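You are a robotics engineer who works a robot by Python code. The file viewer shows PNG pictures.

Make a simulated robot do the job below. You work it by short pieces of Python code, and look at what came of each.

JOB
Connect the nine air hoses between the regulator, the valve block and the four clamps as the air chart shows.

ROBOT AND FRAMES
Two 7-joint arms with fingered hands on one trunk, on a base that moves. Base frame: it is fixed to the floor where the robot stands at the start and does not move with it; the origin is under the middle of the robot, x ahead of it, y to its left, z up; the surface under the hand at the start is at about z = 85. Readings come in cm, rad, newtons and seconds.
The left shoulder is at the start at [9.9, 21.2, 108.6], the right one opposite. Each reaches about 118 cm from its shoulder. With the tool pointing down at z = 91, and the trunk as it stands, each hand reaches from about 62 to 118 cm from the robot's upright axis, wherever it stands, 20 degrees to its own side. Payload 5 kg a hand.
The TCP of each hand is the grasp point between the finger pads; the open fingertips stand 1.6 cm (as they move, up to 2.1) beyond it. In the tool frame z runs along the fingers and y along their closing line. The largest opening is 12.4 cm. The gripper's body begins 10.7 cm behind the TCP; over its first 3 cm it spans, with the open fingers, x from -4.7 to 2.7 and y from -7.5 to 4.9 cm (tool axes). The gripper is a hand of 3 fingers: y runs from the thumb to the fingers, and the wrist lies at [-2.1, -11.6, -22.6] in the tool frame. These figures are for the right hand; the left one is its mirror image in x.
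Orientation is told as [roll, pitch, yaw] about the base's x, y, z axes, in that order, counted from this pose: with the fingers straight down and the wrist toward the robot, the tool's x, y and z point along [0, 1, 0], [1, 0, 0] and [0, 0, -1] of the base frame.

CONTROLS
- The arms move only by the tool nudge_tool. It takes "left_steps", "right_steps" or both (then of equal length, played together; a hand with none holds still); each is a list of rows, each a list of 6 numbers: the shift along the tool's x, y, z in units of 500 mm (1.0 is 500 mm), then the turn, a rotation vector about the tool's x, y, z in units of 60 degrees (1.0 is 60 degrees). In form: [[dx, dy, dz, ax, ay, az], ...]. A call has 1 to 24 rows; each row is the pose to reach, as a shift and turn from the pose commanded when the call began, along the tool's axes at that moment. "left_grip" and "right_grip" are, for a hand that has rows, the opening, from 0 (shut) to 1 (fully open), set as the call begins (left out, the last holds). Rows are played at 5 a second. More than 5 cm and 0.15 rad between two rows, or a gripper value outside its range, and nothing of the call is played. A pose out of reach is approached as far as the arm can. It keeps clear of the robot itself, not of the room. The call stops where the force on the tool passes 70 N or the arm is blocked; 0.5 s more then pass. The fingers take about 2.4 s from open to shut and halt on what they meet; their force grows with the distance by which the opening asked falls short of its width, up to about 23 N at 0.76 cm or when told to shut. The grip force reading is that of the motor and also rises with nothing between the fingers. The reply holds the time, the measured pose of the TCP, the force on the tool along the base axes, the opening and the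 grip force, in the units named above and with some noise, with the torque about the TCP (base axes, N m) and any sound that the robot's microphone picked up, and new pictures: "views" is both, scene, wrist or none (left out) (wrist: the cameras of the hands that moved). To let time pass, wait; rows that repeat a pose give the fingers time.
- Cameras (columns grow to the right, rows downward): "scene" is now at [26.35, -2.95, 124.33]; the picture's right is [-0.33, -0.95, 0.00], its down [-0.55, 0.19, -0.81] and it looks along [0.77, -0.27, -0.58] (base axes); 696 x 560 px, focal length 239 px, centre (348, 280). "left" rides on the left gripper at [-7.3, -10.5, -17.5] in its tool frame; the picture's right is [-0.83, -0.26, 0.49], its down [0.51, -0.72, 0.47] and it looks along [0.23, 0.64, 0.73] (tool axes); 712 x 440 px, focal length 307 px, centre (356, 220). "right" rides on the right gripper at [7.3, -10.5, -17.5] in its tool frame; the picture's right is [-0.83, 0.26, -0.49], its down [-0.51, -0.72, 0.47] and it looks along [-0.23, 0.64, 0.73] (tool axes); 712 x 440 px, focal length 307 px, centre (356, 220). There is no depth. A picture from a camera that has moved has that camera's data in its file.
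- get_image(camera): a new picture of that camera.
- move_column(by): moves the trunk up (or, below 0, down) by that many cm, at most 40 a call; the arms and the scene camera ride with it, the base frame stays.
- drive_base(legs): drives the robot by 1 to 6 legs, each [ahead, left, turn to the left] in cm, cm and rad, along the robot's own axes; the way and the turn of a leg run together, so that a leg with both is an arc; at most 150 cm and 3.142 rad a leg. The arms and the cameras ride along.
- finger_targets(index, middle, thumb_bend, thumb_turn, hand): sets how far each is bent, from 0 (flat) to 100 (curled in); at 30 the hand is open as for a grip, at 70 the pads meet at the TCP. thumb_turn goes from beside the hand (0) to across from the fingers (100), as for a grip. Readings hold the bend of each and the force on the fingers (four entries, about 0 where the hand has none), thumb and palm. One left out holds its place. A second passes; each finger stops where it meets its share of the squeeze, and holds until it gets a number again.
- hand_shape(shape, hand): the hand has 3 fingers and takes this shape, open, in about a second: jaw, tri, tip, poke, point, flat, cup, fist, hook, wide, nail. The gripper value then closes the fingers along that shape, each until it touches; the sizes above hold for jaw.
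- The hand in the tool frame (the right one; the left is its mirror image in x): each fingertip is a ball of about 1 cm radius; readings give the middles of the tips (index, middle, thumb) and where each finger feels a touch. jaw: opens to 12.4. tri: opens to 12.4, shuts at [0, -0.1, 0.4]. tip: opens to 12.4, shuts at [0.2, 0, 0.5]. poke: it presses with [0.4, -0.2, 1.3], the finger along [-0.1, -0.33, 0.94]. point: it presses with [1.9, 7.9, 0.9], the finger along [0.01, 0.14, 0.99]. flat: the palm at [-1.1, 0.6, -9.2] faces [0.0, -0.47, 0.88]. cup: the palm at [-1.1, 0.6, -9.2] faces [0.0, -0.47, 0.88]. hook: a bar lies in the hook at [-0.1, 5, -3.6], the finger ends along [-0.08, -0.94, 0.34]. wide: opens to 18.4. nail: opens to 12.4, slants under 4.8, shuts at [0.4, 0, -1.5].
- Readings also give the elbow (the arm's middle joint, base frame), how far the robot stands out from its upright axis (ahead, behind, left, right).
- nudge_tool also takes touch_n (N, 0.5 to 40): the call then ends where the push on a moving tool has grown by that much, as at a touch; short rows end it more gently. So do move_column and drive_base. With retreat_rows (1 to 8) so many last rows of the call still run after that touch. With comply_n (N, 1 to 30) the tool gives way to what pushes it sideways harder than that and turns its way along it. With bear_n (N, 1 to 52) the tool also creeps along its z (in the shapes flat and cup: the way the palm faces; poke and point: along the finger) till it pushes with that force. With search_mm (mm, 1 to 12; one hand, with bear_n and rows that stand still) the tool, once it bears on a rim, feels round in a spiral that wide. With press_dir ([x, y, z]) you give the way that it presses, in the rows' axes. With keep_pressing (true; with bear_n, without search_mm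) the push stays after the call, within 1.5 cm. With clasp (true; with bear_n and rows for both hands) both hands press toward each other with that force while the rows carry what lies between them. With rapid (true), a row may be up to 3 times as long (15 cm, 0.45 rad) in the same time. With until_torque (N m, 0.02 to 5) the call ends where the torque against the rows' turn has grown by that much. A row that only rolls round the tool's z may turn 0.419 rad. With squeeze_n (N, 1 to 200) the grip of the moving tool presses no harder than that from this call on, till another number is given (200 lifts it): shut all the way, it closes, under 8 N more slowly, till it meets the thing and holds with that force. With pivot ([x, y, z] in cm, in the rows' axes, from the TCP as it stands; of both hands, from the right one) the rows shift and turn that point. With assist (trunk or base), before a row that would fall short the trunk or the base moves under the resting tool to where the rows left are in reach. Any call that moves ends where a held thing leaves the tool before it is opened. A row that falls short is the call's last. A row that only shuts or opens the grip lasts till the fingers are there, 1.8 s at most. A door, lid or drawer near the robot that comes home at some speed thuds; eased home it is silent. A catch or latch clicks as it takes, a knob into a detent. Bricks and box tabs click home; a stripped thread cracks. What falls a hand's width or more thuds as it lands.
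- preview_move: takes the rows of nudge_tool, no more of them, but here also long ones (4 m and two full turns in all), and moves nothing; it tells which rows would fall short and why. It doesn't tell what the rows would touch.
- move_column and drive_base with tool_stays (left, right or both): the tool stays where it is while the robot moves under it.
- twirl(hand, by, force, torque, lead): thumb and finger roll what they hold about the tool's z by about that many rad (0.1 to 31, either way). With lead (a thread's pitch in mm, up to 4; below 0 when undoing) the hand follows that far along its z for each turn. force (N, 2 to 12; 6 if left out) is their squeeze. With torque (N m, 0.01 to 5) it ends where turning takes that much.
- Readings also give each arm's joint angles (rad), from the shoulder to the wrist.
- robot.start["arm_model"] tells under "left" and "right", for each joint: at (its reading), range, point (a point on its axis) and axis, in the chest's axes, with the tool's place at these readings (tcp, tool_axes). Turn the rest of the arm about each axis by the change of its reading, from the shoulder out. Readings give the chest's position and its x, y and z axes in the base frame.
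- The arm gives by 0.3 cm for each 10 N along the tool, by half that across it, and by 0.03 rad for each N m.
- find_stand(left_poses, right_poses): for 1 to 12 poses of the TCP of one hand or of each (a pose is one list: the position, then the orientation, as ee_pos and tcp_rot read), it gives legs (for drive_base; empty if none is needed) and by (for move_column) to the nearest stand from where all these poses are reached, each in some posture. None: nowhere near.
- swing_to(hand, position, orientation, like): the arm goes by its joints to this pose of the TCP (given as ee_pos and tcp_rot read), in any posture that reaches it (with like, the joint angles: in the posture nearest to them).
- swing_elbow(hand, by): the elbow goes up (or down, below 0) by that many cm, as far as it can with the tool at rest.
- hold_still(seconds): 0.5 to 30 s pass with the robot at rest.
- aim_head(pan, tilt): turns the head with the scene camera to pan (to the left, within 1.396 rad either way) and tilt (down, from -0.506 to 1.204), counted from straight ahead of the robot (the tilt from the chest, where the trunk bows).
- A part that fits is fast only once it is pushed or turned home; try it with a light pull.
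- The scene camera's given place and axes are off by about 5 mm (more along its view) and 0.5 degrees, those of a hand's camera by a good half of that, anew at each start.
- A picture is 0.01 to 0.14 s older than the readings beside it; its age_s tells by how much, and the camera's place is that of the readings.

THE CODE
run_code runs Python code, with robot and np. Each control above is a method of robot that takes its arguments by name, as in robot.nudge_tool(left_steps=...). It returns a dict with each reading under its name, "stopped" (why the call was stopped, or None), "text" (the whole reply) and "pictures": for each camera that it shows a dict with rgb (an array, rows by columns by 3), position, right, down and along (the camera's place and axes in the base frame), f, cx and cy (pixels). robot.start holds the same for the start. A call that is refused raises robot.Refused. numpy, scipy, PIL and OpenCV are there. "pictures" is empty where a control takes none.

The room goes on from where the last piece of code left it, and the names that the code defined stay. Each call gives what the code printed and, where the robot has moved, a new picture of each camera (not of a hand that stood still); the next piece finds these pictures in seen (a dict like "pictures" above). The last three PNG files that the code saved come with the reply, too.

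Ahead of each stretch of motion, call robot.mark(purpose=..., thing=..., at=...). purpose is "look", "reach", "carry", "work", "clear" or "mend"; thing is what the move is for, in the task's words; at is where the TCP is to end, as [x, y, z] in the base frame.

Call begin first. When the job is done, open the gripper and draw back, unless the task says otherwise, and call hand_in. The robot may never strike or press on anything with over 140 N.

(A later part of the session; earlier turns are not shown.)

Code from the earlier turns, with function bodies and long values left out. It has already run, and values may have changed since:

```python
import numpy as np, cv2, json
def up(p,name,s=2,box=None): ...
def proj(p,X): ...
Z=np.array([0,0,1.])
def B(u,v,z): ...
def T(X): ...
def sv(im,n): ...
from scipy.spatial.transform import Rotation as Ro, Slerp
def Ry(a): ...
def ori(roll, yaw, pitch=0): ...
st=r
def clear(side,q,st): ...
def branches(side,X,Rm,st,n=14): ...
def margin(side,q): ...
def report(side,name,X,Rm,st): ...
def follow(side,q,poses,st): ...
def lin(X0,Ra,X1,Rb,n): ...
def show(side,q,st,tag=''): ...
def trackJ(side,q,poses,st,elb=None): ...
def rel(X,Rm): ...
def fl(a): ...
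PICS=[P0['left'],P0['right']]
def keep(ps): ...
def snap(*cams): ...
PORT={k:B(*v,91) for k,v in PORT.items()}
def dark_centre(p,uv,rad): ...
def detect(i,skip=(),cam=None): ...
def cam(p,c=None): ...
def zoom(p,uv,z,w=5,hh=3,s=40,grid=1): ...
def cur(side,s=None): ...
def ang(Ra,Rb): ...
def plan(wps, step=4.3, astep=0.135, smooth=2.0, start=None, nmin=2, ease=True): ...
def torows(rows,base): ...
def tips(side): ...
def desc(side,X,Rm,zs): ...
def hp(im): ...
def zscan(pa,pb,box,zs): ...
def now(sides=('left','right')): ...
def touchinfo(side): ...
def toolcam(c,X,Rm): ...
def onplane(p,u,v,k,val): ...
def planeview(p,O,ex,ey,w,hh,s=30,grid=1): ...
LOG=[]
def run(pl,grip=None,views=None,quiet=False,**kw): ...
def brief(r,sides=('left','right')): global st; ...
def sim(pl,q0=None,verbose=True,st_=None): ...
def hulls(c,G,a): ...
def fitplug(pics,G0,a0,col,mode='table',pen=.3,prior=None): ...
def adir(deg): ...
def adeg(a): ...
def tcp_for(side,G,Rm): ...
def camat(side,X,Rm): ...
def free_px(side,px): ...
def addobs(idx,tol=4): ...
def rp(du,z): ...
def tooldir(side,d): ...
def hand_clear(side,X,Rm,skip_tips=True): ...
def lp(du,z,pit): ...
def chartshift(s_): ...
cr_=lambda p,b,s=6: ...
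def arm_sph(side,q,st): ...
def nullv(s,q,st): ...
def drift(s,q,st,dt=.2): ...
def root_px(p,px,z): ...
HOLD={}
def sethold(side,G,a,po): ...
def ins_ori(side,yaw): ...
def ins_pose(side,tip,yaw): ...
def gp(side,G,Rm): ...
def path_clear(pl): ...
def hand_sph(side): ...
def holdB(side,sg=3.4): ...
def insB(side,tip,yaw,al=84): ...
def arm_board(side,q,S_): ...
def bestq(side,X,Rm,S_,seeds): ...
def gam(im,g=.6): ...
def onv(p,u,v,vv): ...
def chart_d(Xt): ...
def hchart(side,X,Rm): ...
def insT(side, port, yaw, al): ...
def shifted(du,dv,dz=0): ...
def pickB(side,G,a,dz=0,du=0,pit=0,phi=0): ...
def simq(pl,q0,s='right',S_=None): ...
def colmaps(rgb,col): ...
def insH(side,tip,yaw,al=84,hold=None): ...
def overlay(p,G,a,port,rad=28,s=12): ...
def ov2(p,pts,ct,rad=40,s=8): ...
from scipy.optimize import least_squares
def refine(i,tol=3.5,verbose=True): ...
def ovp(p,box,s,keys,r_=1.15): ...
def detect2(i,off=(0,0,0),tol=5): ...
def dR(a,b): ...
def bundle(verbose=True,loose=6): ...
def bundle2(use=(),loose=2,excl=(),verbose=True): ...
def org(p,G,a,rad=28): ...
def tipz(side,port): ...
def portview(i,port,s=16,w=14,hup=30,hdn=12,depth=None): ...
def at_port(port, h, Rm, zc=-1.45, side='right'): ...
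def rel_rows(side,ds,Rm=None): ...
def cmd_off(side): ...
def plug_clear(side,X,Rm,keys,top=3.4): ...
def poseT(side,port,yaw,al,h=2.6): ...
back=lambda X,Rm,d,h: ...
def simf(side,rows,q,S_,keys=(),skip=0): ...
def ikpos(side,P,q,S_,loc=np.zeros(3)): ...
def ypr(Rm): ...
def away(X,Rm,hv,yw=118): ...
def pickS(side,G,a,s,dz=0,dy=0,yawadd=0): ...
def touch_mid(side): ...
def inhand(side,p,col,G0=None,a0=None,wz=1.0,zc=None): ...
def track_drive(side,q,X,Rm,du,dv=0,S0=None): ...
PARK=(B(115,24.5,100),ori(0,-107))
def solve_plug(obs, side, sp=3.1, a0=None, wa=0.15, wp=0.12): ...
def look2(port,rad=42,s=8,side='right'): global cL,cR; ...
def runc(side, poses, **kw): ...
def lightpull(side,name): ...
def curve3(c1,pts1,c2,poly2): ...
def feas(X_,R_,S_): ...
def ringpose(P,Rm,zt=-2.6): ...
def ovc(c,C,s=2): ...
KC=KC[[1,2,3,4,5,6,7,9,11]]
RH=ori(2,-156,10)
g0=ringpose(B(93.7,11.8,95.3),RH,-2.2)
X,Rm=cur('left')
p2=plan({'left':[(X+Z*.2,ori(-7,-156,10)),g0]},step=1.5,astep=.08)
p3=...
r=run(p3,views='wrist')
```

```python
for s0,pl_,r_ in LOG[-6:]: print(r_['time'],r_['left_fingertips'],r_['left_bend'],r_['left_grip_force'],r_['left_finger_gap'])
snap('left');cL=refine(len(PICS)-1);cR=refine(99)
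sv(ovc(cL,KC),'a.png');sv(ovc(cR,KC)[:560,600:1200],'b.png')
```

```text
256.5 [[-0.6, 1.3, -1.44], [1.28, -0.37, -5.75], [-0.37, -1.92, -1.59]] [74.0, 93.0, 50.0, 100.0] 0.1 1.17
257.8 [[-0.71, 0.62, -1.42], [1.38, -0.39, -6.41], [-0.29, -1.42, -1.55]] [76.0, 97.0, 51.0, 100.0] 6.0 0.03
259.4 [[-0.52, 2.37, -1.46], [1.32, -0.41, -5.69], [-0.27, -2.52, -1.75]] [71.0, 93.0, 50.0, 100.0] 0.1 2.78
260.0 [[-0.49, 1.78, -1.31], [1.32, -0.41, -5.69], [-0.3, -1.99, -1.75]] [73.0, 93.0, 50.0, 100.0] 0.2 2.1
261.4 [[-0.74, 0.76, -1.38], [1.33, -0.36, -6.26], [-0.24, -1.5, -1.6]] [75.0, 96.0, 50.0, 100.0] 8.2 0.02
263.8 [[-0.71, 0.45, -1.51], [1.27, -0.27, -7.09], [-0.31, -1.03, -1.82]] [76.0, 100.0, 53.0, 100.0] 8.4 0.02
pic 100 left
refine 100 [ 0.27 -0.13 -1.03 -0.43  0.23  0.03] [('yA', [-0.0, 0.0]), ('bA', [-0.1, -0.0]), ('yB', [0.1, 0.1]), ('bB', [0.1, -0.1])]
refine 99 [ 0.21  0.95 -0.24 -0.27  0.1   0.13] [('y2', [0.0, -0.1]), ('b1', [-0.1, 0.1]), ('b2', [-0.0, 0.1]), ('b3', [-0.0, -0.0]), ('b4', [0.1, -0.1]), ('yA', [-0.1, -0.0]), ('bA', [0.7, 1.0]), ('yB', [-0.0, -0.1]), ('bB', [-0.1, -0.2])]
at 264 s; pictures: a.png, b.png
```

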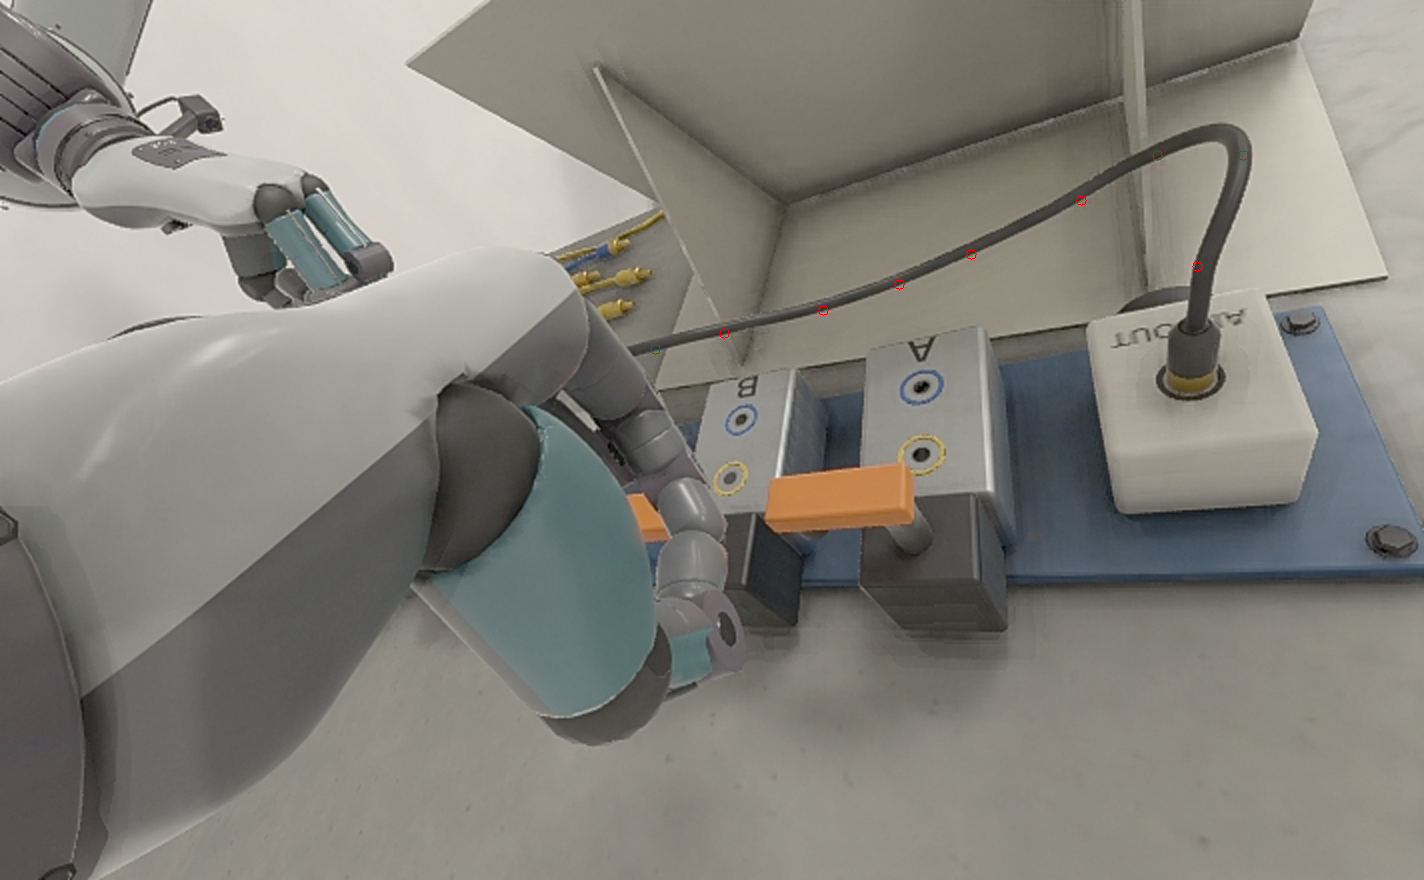

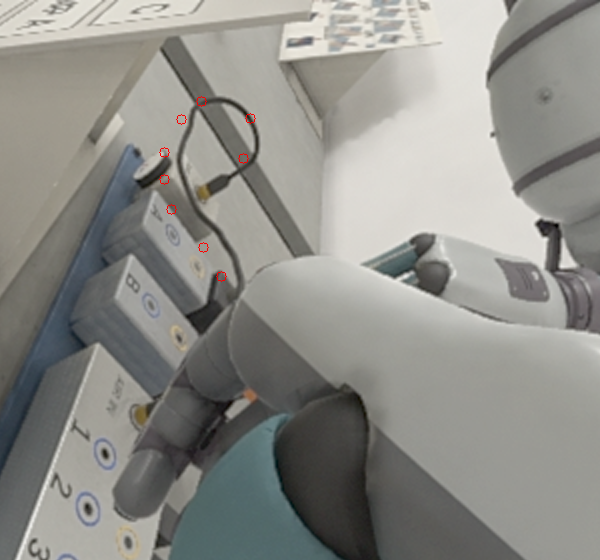

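```python
pts=np.array([(650,346),(725,328),(790,313),(825,304),(900,278),(970,247),(1080,192)])/2
poly=np.array([(445,645),(452,600),(435,545),(405,490),(360,440),(325,385),(303,330),(302,280),(322,220),(337,170)])/5+[330,20]
KC=curve3(cL,pts,cR,poly)
XL,RL=cur('left');qL=np.array(st['left_joint angles'])
for k in(1,2,3,4):
  d=KC[k-1]-KC[k+1];d/=np.linalg.norm(d);print(T(KC[k]),T(d))
  for roll in(5,12,20):
    RH=ori(roll,-158,10);g0=ringpose(KC[k],RH,-1.75);s_=simf('left',lin(XL,RL,*g0,8),qL,st);print('   ',roll,(RH.T@d).round(2),np.round(clear('left',s_['q'],st),1),hand_clear('left',*g0))
```

```text
[96.5  7.3 98.7] 0.1
[95.6 10.8 97.7] 0.0
[94.3 13.4 96.4] 0.0
[93.6 14.9 95.8] 0.0
[92.1 18.1 94.8] 0.0
[91.2 21.1 94.6] 0.4
[90.5 25.5 95.3] 0.2
[95.55 10.8  97.67] [ 0.32 -0.89  0.33]
    5 [ 0.97 -0.03 -0.25] [ 6.8  6.1 96.8] (4.0, 9, 4)
    12 [ 0.99 -0.03 -0.13] [ 6.3  4.9 97.6] (4.0, 9, 4)
    20 [ 1.   -0.03  0.01] [ 5.9  3.6 98.4] (4.1, 9, 4)
[94.31 13.41 96.4 ] [ 0.39 -0.83  0.39]
    5 [ 0.95 -0.12 -0.29] [ 6.1  4.5 99.4] (4.3, 9, 4)
    12 [ 0.98 -0.12 -0.17] [  5.7   3.4 100.2] (4.4, 9, 4)
    20 [ 0.99 -0.12 -0.04] [  5.3   2.1 101. ] (4.5, 9, 4)
[93.63 14.86 95.79] [ 0.4  -0.87  0.3 ]
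    5 [ 0.98 -0.1  -0.2 ] [  5.7   3.6 100.8] (4.4, 1, 2)
    12 [ 0.99 -0.1  -0.08] [  5.3   2.6 101.7] (4.4, 1, 2)
    20 [ 0.99 -0.1   0.06] [  4.9   1.4 102.4] (4.3, 1, 2)
[92.15 18.06 94.81] [ 0.36 -0.92  0.17]
    5 [ 1.   -0.02 -0.08] [  4.7   2.  104. ] (4.1, 1, 2)
    12 [ 1.   -0.02  0.04] [  4.3   1.2 104.9] (4.2, 1, 2)
    20 [ 0.98 -0.02  0.18] [  3.9   0.5 105.6] (4.1, 1, 2)
at 264 s; pictures: none, as the robot has not moved
```

```python
RH=ori(15,-158,10);g0=ringpose(KC[1],RH,-1.9)
p2=plan({'left':[(B(104,12,103.5),ori(6,-155,3)),(g0[0]+B(1,0,6),RH),(g0[0]+B(.2,0,2.5),RH),g0]},step=3);sim(p2);path_clear(p2)
robot.mark(purpose='mend',thing='black hose, take it again',at=fl(g0[0]))
r=run(p2,grip={'left':.22},squeeze_n=15)
r=run({'left':[g0]*5},grip={'left':0},views='wrist');tips('left');up({'rgb':gam(PICS[-1]['rgb'])},'a.png',7,(270,210,430,350))
```

```text
sim left 9 rows bad 0 minclr [ 5.6  4.4 98. ] low 110.9 mg 0.27 dq 0.12 q [ 1.39  0.92 -1.43  1.94  1.81 -1.38 -1.92] elb [ 75.  52. 124.]
  arm-arm 19.1
  hand-board left (3.9, 9, 4)
l t=266.2 tcp [96.   10.17 95.81] F [ 0.1 -0.3  0.8] gap 2.75 grip 0.2 q [ 1.36  0.92 -1.4   1.94  1.79 -1.39 -1.92] clr [ 6.4  3.9 97.9]
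  > ['left_mean force: [-0.14, 0.13, -0.03]']
l t=267.7 tcp [96.06  9.98 96.09] F [-0.5  0.6 -0.1] gap 0.01 grip 1.9 q [ 1.36  0.92 -1.4   1.94  1.8  -1.4  -1.92] clr [ 6.3  4.1 97.9]
pic 101 left
left tips [-0.57  0.8  -1.25] [-0.29 -1.46 -1.49] world [94.84 10.43 97.01] [96.94 11.04 97.68] ff [0.0, 0.0, 0.1, 0.1, 0.0, 0.0]
at 268 s; pictures: scene, left, a.png
```

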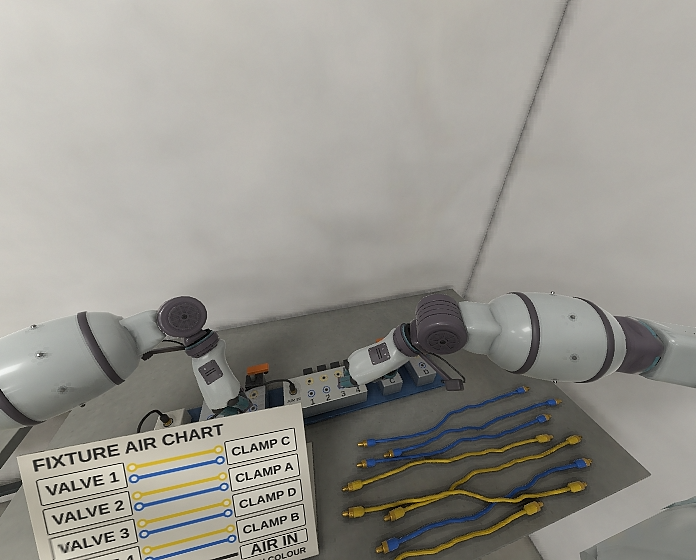

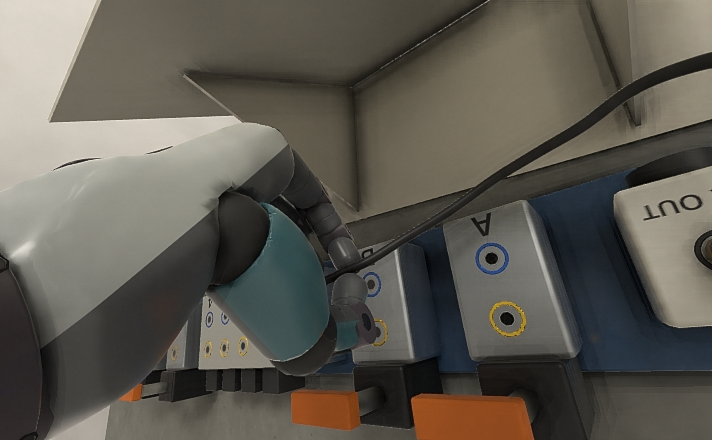

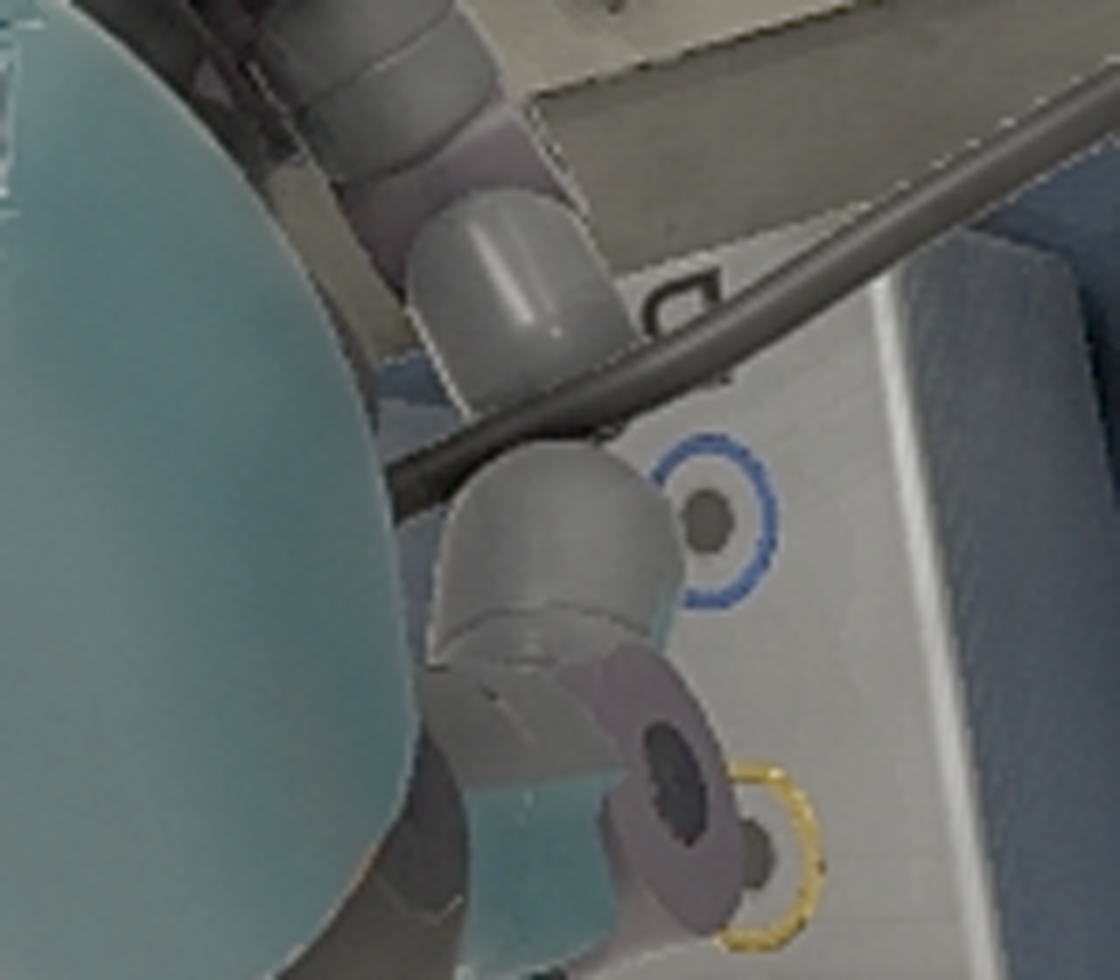

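```python
robot.mark(purpose='carry',thing='black hose, draped behind the clamps',at=fl(ringpose(B(106.5,9.5,99.7),ori(5,-150,-8),-1.9)[0]))
p3=plan({'left':[ringpose(B(*P_),R_,-1.9) for P_,R_ in(((96.5,10.2,100.8),ori(12,-158,8)),((99.5,9.5,103),ori(8,-156,4)),((103.5,9.2,102.3),ori(5,-152,-2)),((106.5,9.5,99.7),ori(5,-150,-8)))]},step=2);p3['left']=[g0]+p3['left'];q3=sim(p3);path_clear(p3)
r=run(p3,views='wrist');tips('left');print(r['left_torque'])
snap('right');up({'rgb':gam(PICS[-1]['rgb'])},'a.png',5,(330,20,560,250))
```

```text
sim left 11 rows bad 0 minclr [ 6.3  4.1 95.5] low 110.9 mg 0.33 dq 0.09 q [ 1.44  0.66 -1.39  1.39  2.08 -1.67 -1.91] elb [ 84.  42. 123.]
  arm-arm 17.8
  hand-board left (3.5, 1, 7)
l t=270.4 tcp [106.22   8.63  97.84] F [-2.2 -2.9 -1.4] gap 0.01 grip 15.2 q [ 1.44  0.66 -1.4   1.4   2.07 -1.67 -1.91] clr [17.8  5.7 95.7]
pic 102 left
left tips [-0.6   0.81 -1.39] [-0.37 -1.28 -1.58] world [105.31   8.94  99.26] [107.24   9.8   99.21] ff [0.1, 0.0, 0.0, 0.0, 0.1, 0.1]
[0.07, -0.03, -0.02]
pic 103 right
at 270 s; pictures: scene, left, a.png
```

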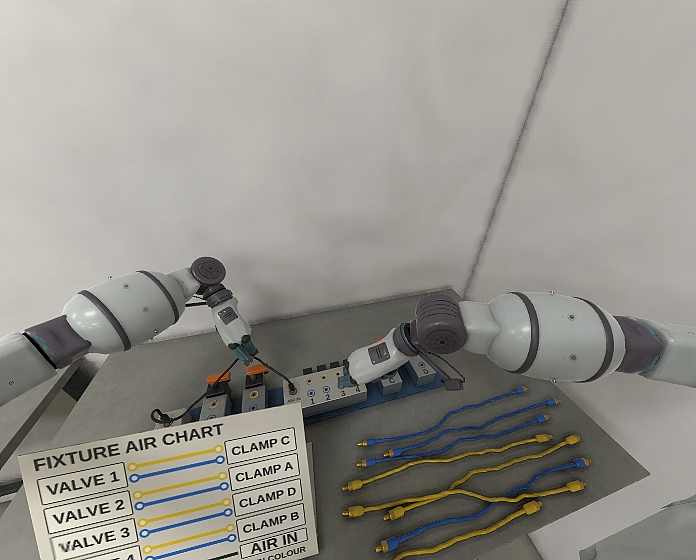

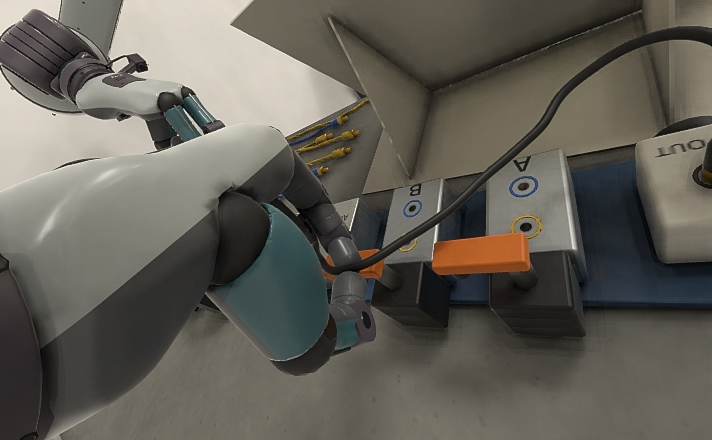

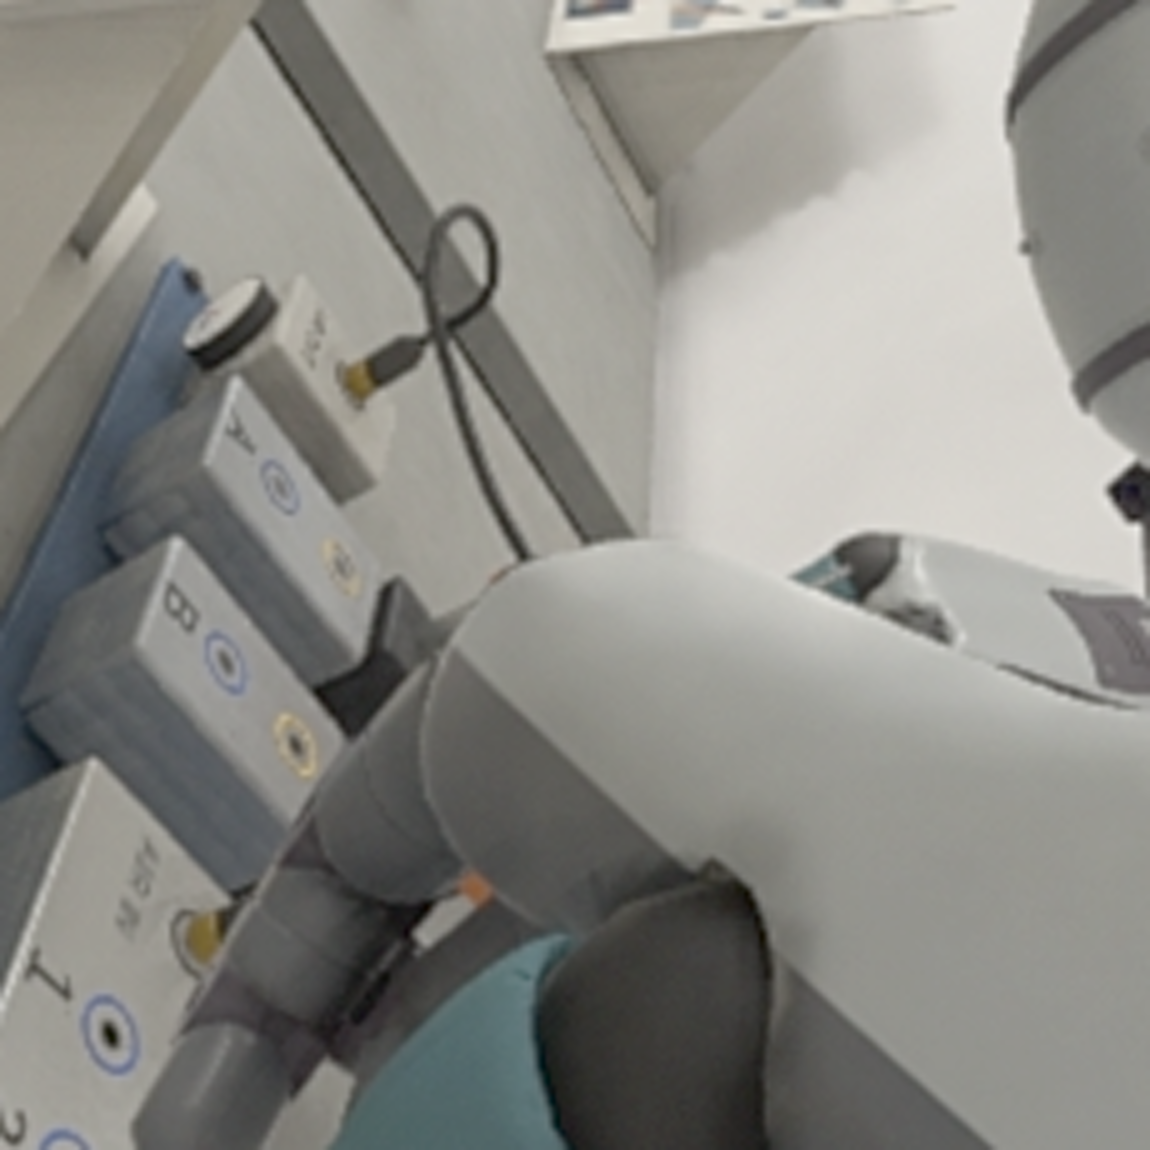

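```python
X,Rm=cur('left')
p4=plan({'left':[(X+B(-.6,-.6,0),Rm),(X+B(-1.8,-.8,1),Rm),(X+B(-2.5,-.5,5),Rm),(X+B(0,3,10),ori(3,-140,-4)),(B(112,20,106),ori(0,-116)),PARK]},step=2.8);p4['left']=[p4['left'][0]]*2+p4['left'];sim(p4);path_clear(p4)
robot.mark(purpose='clear',thing='black hose',at=fl(PARK[0]))
r=run(p4,grip={'left':.35});print(r['left_torque'])
snap('left','right');up({'rgb':gam(PICS[-1]['rgb'])},'a.png',5,(330,20,560,250));up({'rgb':gam(PICS[-2]['rgb'])},'b.png',4,(340,0,712,260))
```

```text
sim left 16 rows bad 0 minclr [15.1  5.9 95.1] low 111.7 mg 0.35 dq 0.05 q [ 1.5   0.85 -1.4   1.28  2.06 -1.42 -1.53] elb [ 79.  50. 127.]
  arm-arm 19.5
  hand-board left (3.6, 1, 7)
l t=273.9 tcp [114.96  24.72  99.91] F [-1.1 -0.4 -0.4] gap 4.43 grip 0.1 q [ 1.48  0.85 -1.36  1.27  2.05 -1.44 -1.52] clr [ 25.2  12.6 108.8]
[-0.04, -0.02, 0.01]
pic 104 left
pic 105 right
at 274 s; pictures: scene, left, a.png, b.png
```

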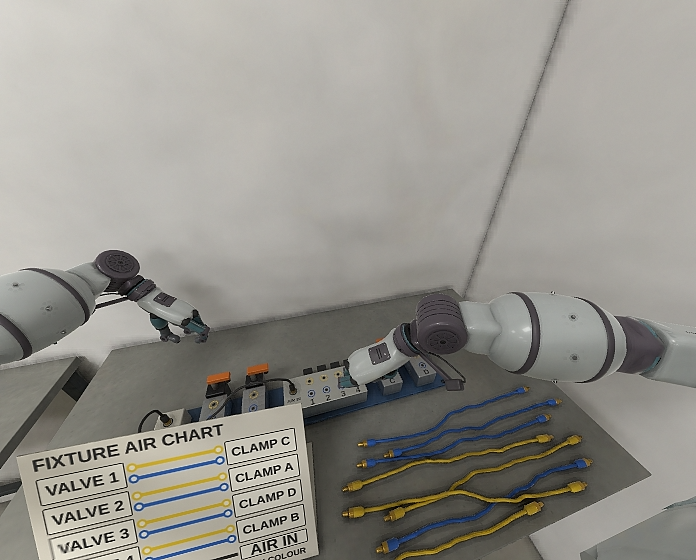

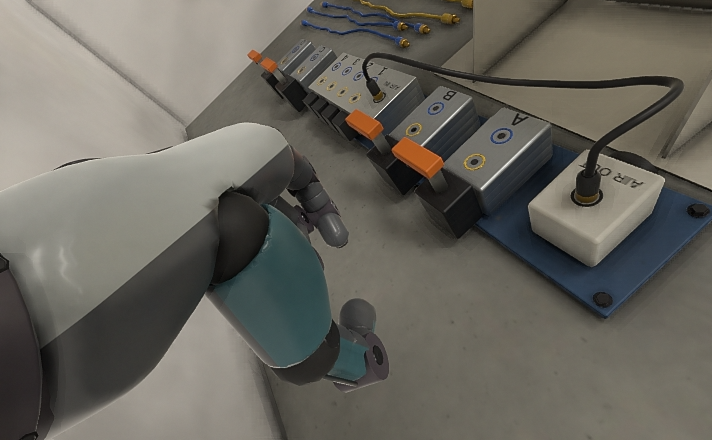

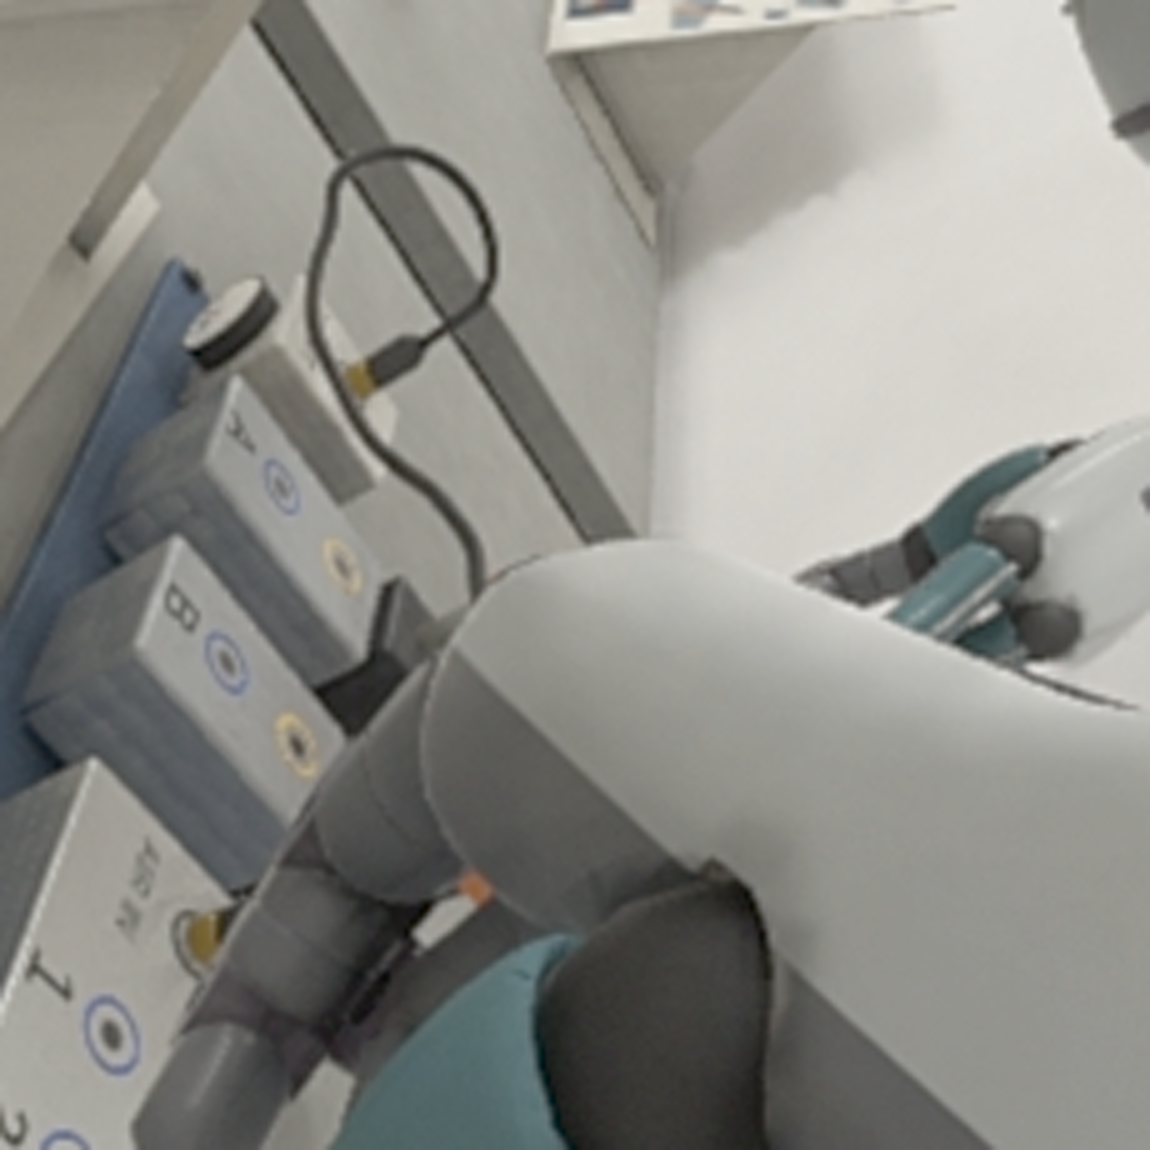

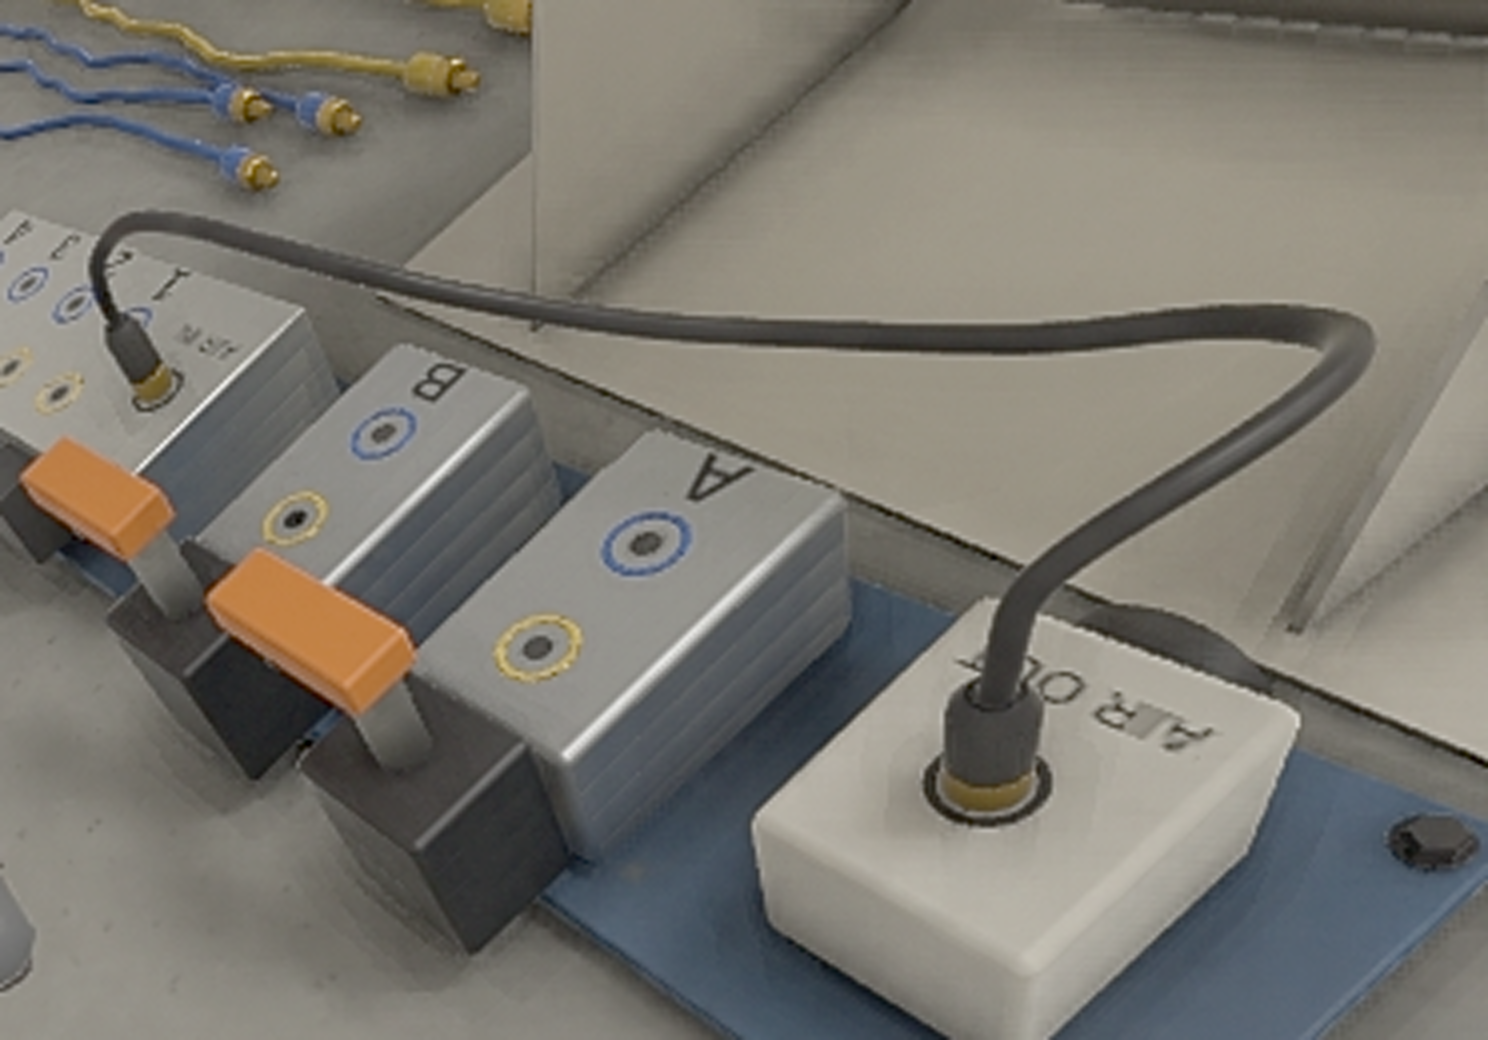

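```python
ims=[portview(i,'IN',12,w=16,hup=34,depth=1.25) for i in(64,88,104)];sv(np.hstack(ims),'a.png')
sv(np.hstack([portview(i,'IN',12,w=16,hup=20,hdn=20,depth=1.25) for i in(99,105)]),'b.png')
print([[l for l in r_['text'].split('\n') if 'heard' in l] for _,_,r_ in LOG[-16:]])
```

```text
[['heard: snap'], [], [], [], [], [], [], [], [], [], [], [], [], [], [], []]
at 274 s; pictures: a.png, b.png
```

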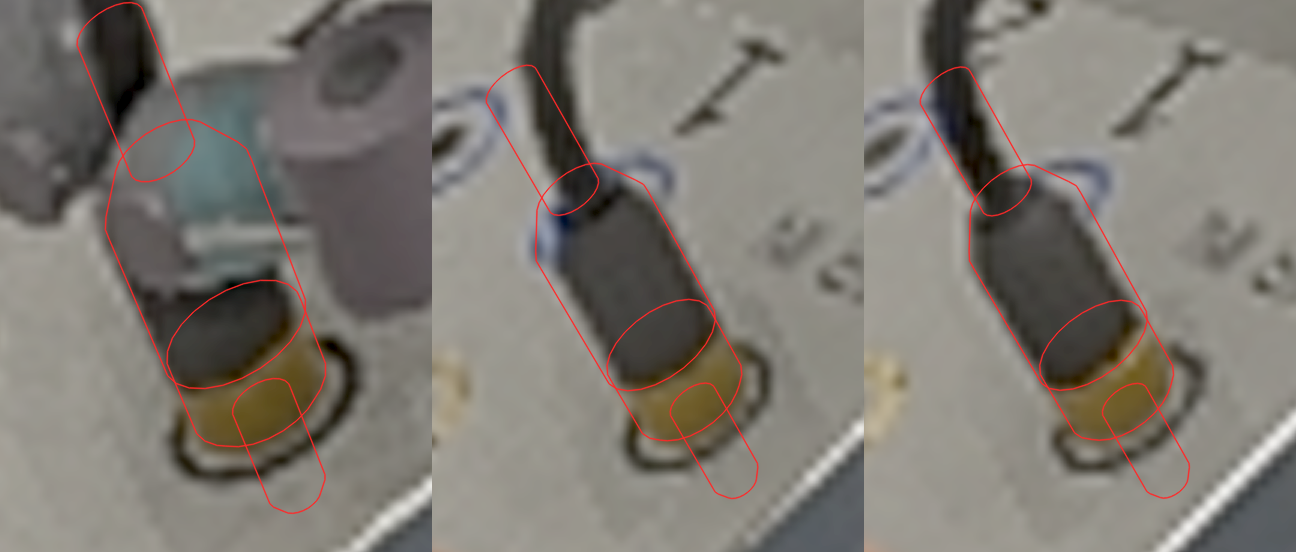

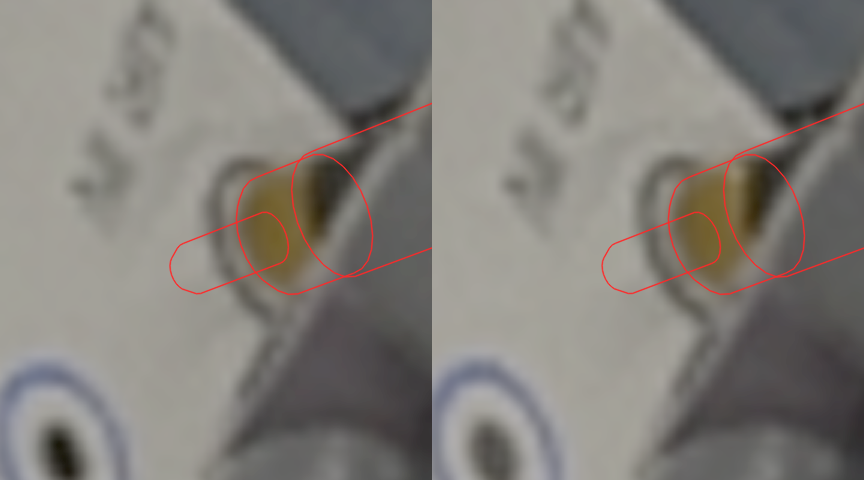

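```python
def scene():
    p=robot.get_image(camera='scene')['pictures']['scene'];return p
SC=scene()
# calibrate the head camera on the ports it sees
def scal(p):
    o=[]
    for n_,P in PORT.items():
        u=proj(p,P);c=dark_centre(p,u,1.35)
        if c is not None and np.linalg.norm(c-u)<3: o.append((n_,c,c-u))
    return o
print([(n_,d.round(1).tolist()) for n_,c,d in scal(SC)])
G,a,ov,sc=fitplug([SC],B(63,-61,85.75),adir(-95),'y');print(T(G),adeg(a),sc)
sv(np.hstack([gam(zoom(SC,(66,-58),85.75,14,8,35,2)),cv2.resize(ov,(560,560))]),'a.png')
G1,a1,_,sc=fitplug([SC],B(83,-19,85.75),adir(90),'b');G2,a2,_,sc2=fitplug([cR],B(82.6,-19.3,85.75),adir(90),'b');print(T(G1),T(G2),sc,sc2)
```

```text
[('y1', [-2.3, -0.3]), ('y2', [-2.2, -0.4]), ('y3', [-2.0, -0.6]), ('b1', [-2.3, -0.1]), ('b2', [-2.0, -0.4]), ('bD', [-1.4, -1.2])]
[ 62.85 -60.83  85.75] -94.79443132081043 1.6371182203292847
[ 82.66 -19.22  85.75] [ 82.61 -19.71  85.75] 2.4359874725341797 3.034754753112793
at 274 s; pictures: a.png
```

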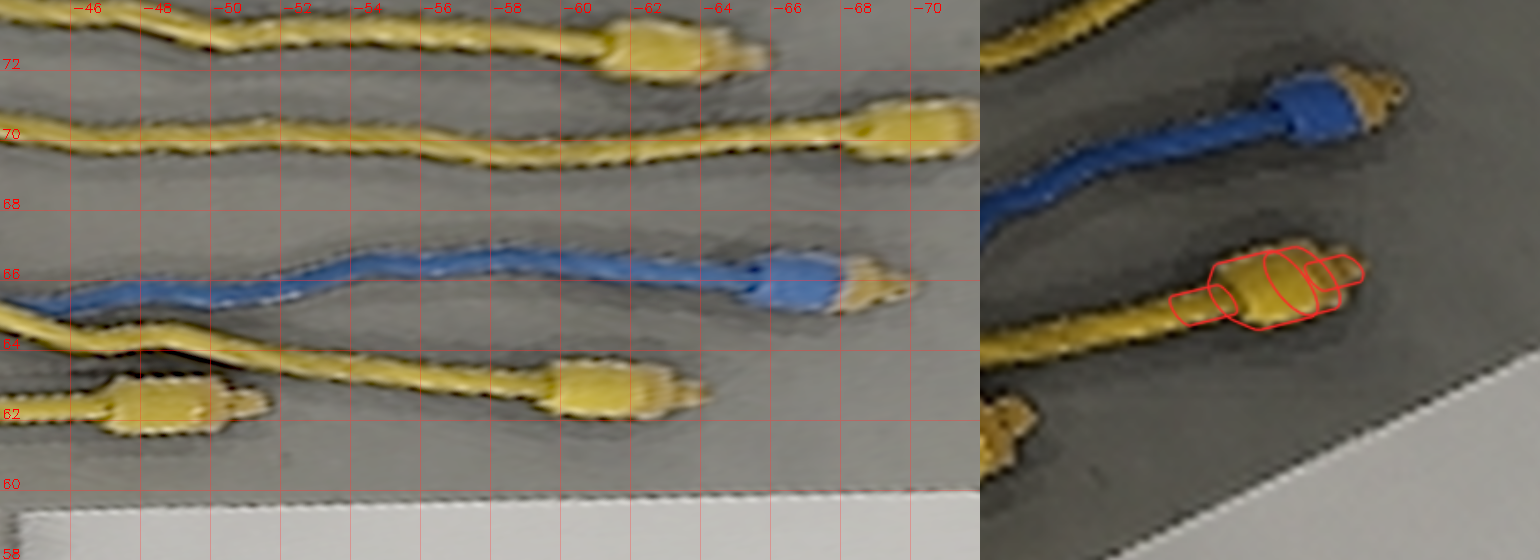

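```python
def scam(p):
    q=dict(p);M=np.stack([p['right'],p['down'],p['along']],1)@Ro.from_rotvec(SCAL).as_matrix();q.update(right=M[:,0],down=M[:,1],along=M[:,2]);return q
o=scal(SC)
def _r(x):
    global SCAL
    SCAL=x;return np.r_[np.concatenate([proj(scam(SC),PORT[n_])-c for n_,c,d in o]),x[2]*60]
SCAL=least_squares(_r,np.zeros(3)).x;print(np.degrees(SCAL))
G,a,ov,sc=fitplug([scam(SC)],G,a,'y');print(T(G),adeg(a),sc);print(T(fitplug([scam(SC)],G1,a1,'b')[0]))
q0=np.array(st['right_joint angles']);hv=pickB('right',G,a,5)
pl=plan({'right':[(B(80,-38,100),ori(-8,122)),(hv[0]+B(2,3,3),ori(0,168)),hv]},step=4.5,astep=.14);s1=simf('right',pl['right'],q0,st);print(s1)
pk=pickB('right',G,a,0);s2=simf('right',[pk],s1['q'],st);print(s2)
HOLD['right']=(np.array([.8,-.25,-.85]),np.array([1.,0,0]))
for yaw,al in((112,80),(120,80),(126,78)):
    XI,RI=insH('right',PORT['yC']+Z*1.5,yaw,al)
    p2=plan({'right':[(pk[0]+Z*4,pk[1]),(B(70,-54,98),ori(-8,150)),(B(84,-42,103),ori(-45,yaw+2)),(B(96,-32,100),RI),(XI+Z*1,RI),(XI,RI)]},start={'right':pk},step=4,astep=.13)
    s3=simf('right',p2['right'],s2['q'],st,skip=3);print(yaw,al,s3,hand_clear('right',XI-Z*2.4,RI))
```

```text
[-0.11  0.52  0.12]
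[ 62.2  -61.1   85.75] -95.4047906191656 1.634063720703125
[ 82.36 -19.59  85.75]
{'q': array([ 0.92,  1.75, -1.43,  2.17,  1.61, -1.47, -2.65]), 'mg': np.float64(0.13), 'cl': array([10.2, 29. , 11.5]), 'dq': np.float64(0.28), 'bad': 0, 'hb': 6.5, 'pc': 9, 'n': 14, 'elb': array([ 43., -74., 140.])}
{'q': array([ 0.89,  1.68, -1.48,  2.1 ,  1.57, -1.4 , -2.65]), 'mg': np.float64(0.36), 'cl': array([50.4, 47.9, 11.5]), 'dq': np.float64(0.07), 'bad': 0, 'hb': 1.6, 'pc': 9, 'n': 1, 'elb': array([ 45., -74., 137.])}
112 80 {'q': array([ 2.86,  2.08, -2.57,  2.2 ,  2.46, -0.48, -3.  ]), 'mg': np.float64(0.0), 'cl': array([27.8, 46.5, 11.7]), 'dq': np.float64(0.67), 'bad': 6, 'hb': 2.3, 'pc': 9, 'n': 20, 'elb': array([ 38., -69., 115.])} (1.5, 1, 8)
120 80 {'q': array([ 0.11,  0.91, -0.19,  1.91,  2.26, -0.81, -2.94]), 'mg': np.float64(0.0), 'cl': array([25.8, 43.1, 11.5]), 'dq': np.float64(1.26), 'bad': 5, 'hb': 1.7, 'pc': 9, 'n': 20, 'elb': array([ 46., -64., 106.])} (1.5, 1, 8)
126 78 {'q': array([ 0.19,  0.94, -0.25,  1.86,  2.28, -0.92, -2.93]), 'mg': np.float64(0.0), 'cl': array([26.5, 43.8, 11.5]), 'dq': np.float64(1.18), 'bad': 3, 'hb': 1.1, 'pc': 9, 'n': 19, 'elb': array([ 49., -64., 107.])} (1.1, 9, 10)
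at 274 s; pictures: none, as the robot has not moved
```

```python
X,Rm=cur('right');print([round(hchart('right',X-B(d,0,0),Rm),1) for d in(0,5,9,13)]);print(track_drive('left',np.array(st['left_joint angles']),*cur('left'),-13))
robot.mark(purpose='reach',thing='yellow hose for clamp C (right plug)',at=fl(pk[0]))
r=robot.drive_base(legs=[[-13,0,0]],tool_stays='left');brief(r);print(r['robot x, y, heading'],r['chest position'])
SC=scam(scene());G,a,ov,sc=fitplug([SC],G,a,'y');print(T(G),adeg(a),sc);print([(n_,d.round(1).tolist()) for n_,c,d in scal(SC)])
q0=np.array(st['right_joint angles']);hv=pickB('right',G,a,5)
pl=plan({'right':[(B(71,-38,100),ori(-8,122)),(hv[0]+B(1,3,3),ori(0,168)),hv]},step=4.5,astep=.14);s1=simf('right',pl['right'],q0,st);print(s1)
pk=pickB('right',G,a,0);s2=simf('right',[pk],s1['q'],st);print(s2)
for yaw,al in((105,82),(112,80),(120,80)):
    XI,RI=insH('right',PORT['yC']+Z*1.5,yaw,al)
    p2=plan({'right':[(pk[0]+Z*4,pk[1]),(B(70,-54,97),ori(-8,145)),(B(84,-42,101),ori(-40,yaw+2)),(B(96,-32,100),RI),(XI+Z*1,RI),(XI,RI)]},start={'right':pk},step=4,astep=.13)
    s3=simf('right',p2['right'],s2['q'],st,skip=3);print(yaw,al,s3,hand_clear('right',XI-Z*2.4,RI))
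```

```text
[np.float64(9.5), np.float64(8.3), np.float64(8.3), np.float64(9.3)]
(array([ 1.58,  0.46, -1.38,  0.52,  2.03, -1.63, -1.82]), True)
l t=277.1 tcp [114.59  24.7   99.92] F [-0.5  0.1  0.3] gap 4.43 grip 0.0 q [ 1.56  0.46 -1.34  0.51  1.99 -1.64 -1.82] clr [ 24.9   9.  105.6]
r t=277.1 tcp [ 76.82 -20.   100.96] F [-0.4  0.7  0. ] gap 2.35 grip 0.0 q [ 1.13  1.21 -1.22  2.38  1.22 -0.83 -0.52] clr [ 9.5 30.6 15.8]
[30.66, 0.29, 0.172] [30.73, 0.09, 136.32]
[ 62.36 -61.12  85.75] -95.70294031624596 1.8198754787445068
[('y1', [-0.3, -0.5]), ('y2', [-0.2, -0.4]), ('y3', [-0.2, -0.4]), ('y4', [-0.0, -0.4]), ('b1', [-0.4, -0.3]), ('b2', [-0.3, -0.4]), ('b3', [-0.0, -0.3]), ('b4', [-0.1, -0.5]), ('yC', [0.2, -0.4]), ('bC', [0.8, -1.0])]
{'q': array([ 1.04,  1.51, -1.34,  1.93,  1.67, -1.68, -2.64]), 'mg': np.float64(0.14), 'cl': array([10.4, 31.5, 11.8]), 'dq': np.float64(0.29), 'bad': 0, 'hb': 6.5, 'pc': 9, 'n': 14, 'elb': array([ 37., -74., 132.])}
{'q': array([ 1.  ,  1.46, -1.38,  1.87,  1.63, -1.61, -2.65]), 'mg': np.float64(0.35), 'cl': array([50.4, 52.9, 12.2]), 'dq': np.float64(0.07), 'bad': 0, 'hb': 1.6, 'pc': 9, 'n': 1, 'elb': array([ 39., -73., 130.])}
105 82 {'q': array([ 0.41,  0.87, -0.46,  1.75,  2.27, -0.49, -2.93]), 'mg': np.float64(0.0), 'cl': array([23.9, 39.3, 11.7]), 'dq': np.float64(0.37), 'bad': 2, 'hb': 2.9, 'pc': 9, 'n': 22, 'elb': array([ 42., -62., 105.])} (1.4, 1, 8)
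112 80 {'q': array([ 0.48,  0.89, -0.5 ,  1.68,  2.32, -0.64, -2.93]), 'mg': np.float64(0.0), 'cl': array([24.7, 41.1, 11.8]), 'dq': np.float64(0.4), 'bad': 2, 'hb': 2.3, 'pc': 9, 'n': 21, 'elb': array([ 44., -62., 107.])} (1.5, 1, 8)
120 80 {'q': array([ 0.53,  0.85, -0.48,  1.59,  2.31, -0.86, -2.96]), 'mg': np.float64(0.0), 'cl': array([25.8, 42.5, 11.9]), 'dq': np.float64(0.32), 'bad': 2, 'hb': 1.7, 'pc': 9, 'n': 20, 'elb': array([ 46., -61., 106.])} (1.5, 1, 8)
at 277 s; pictures: scene, right, left
```

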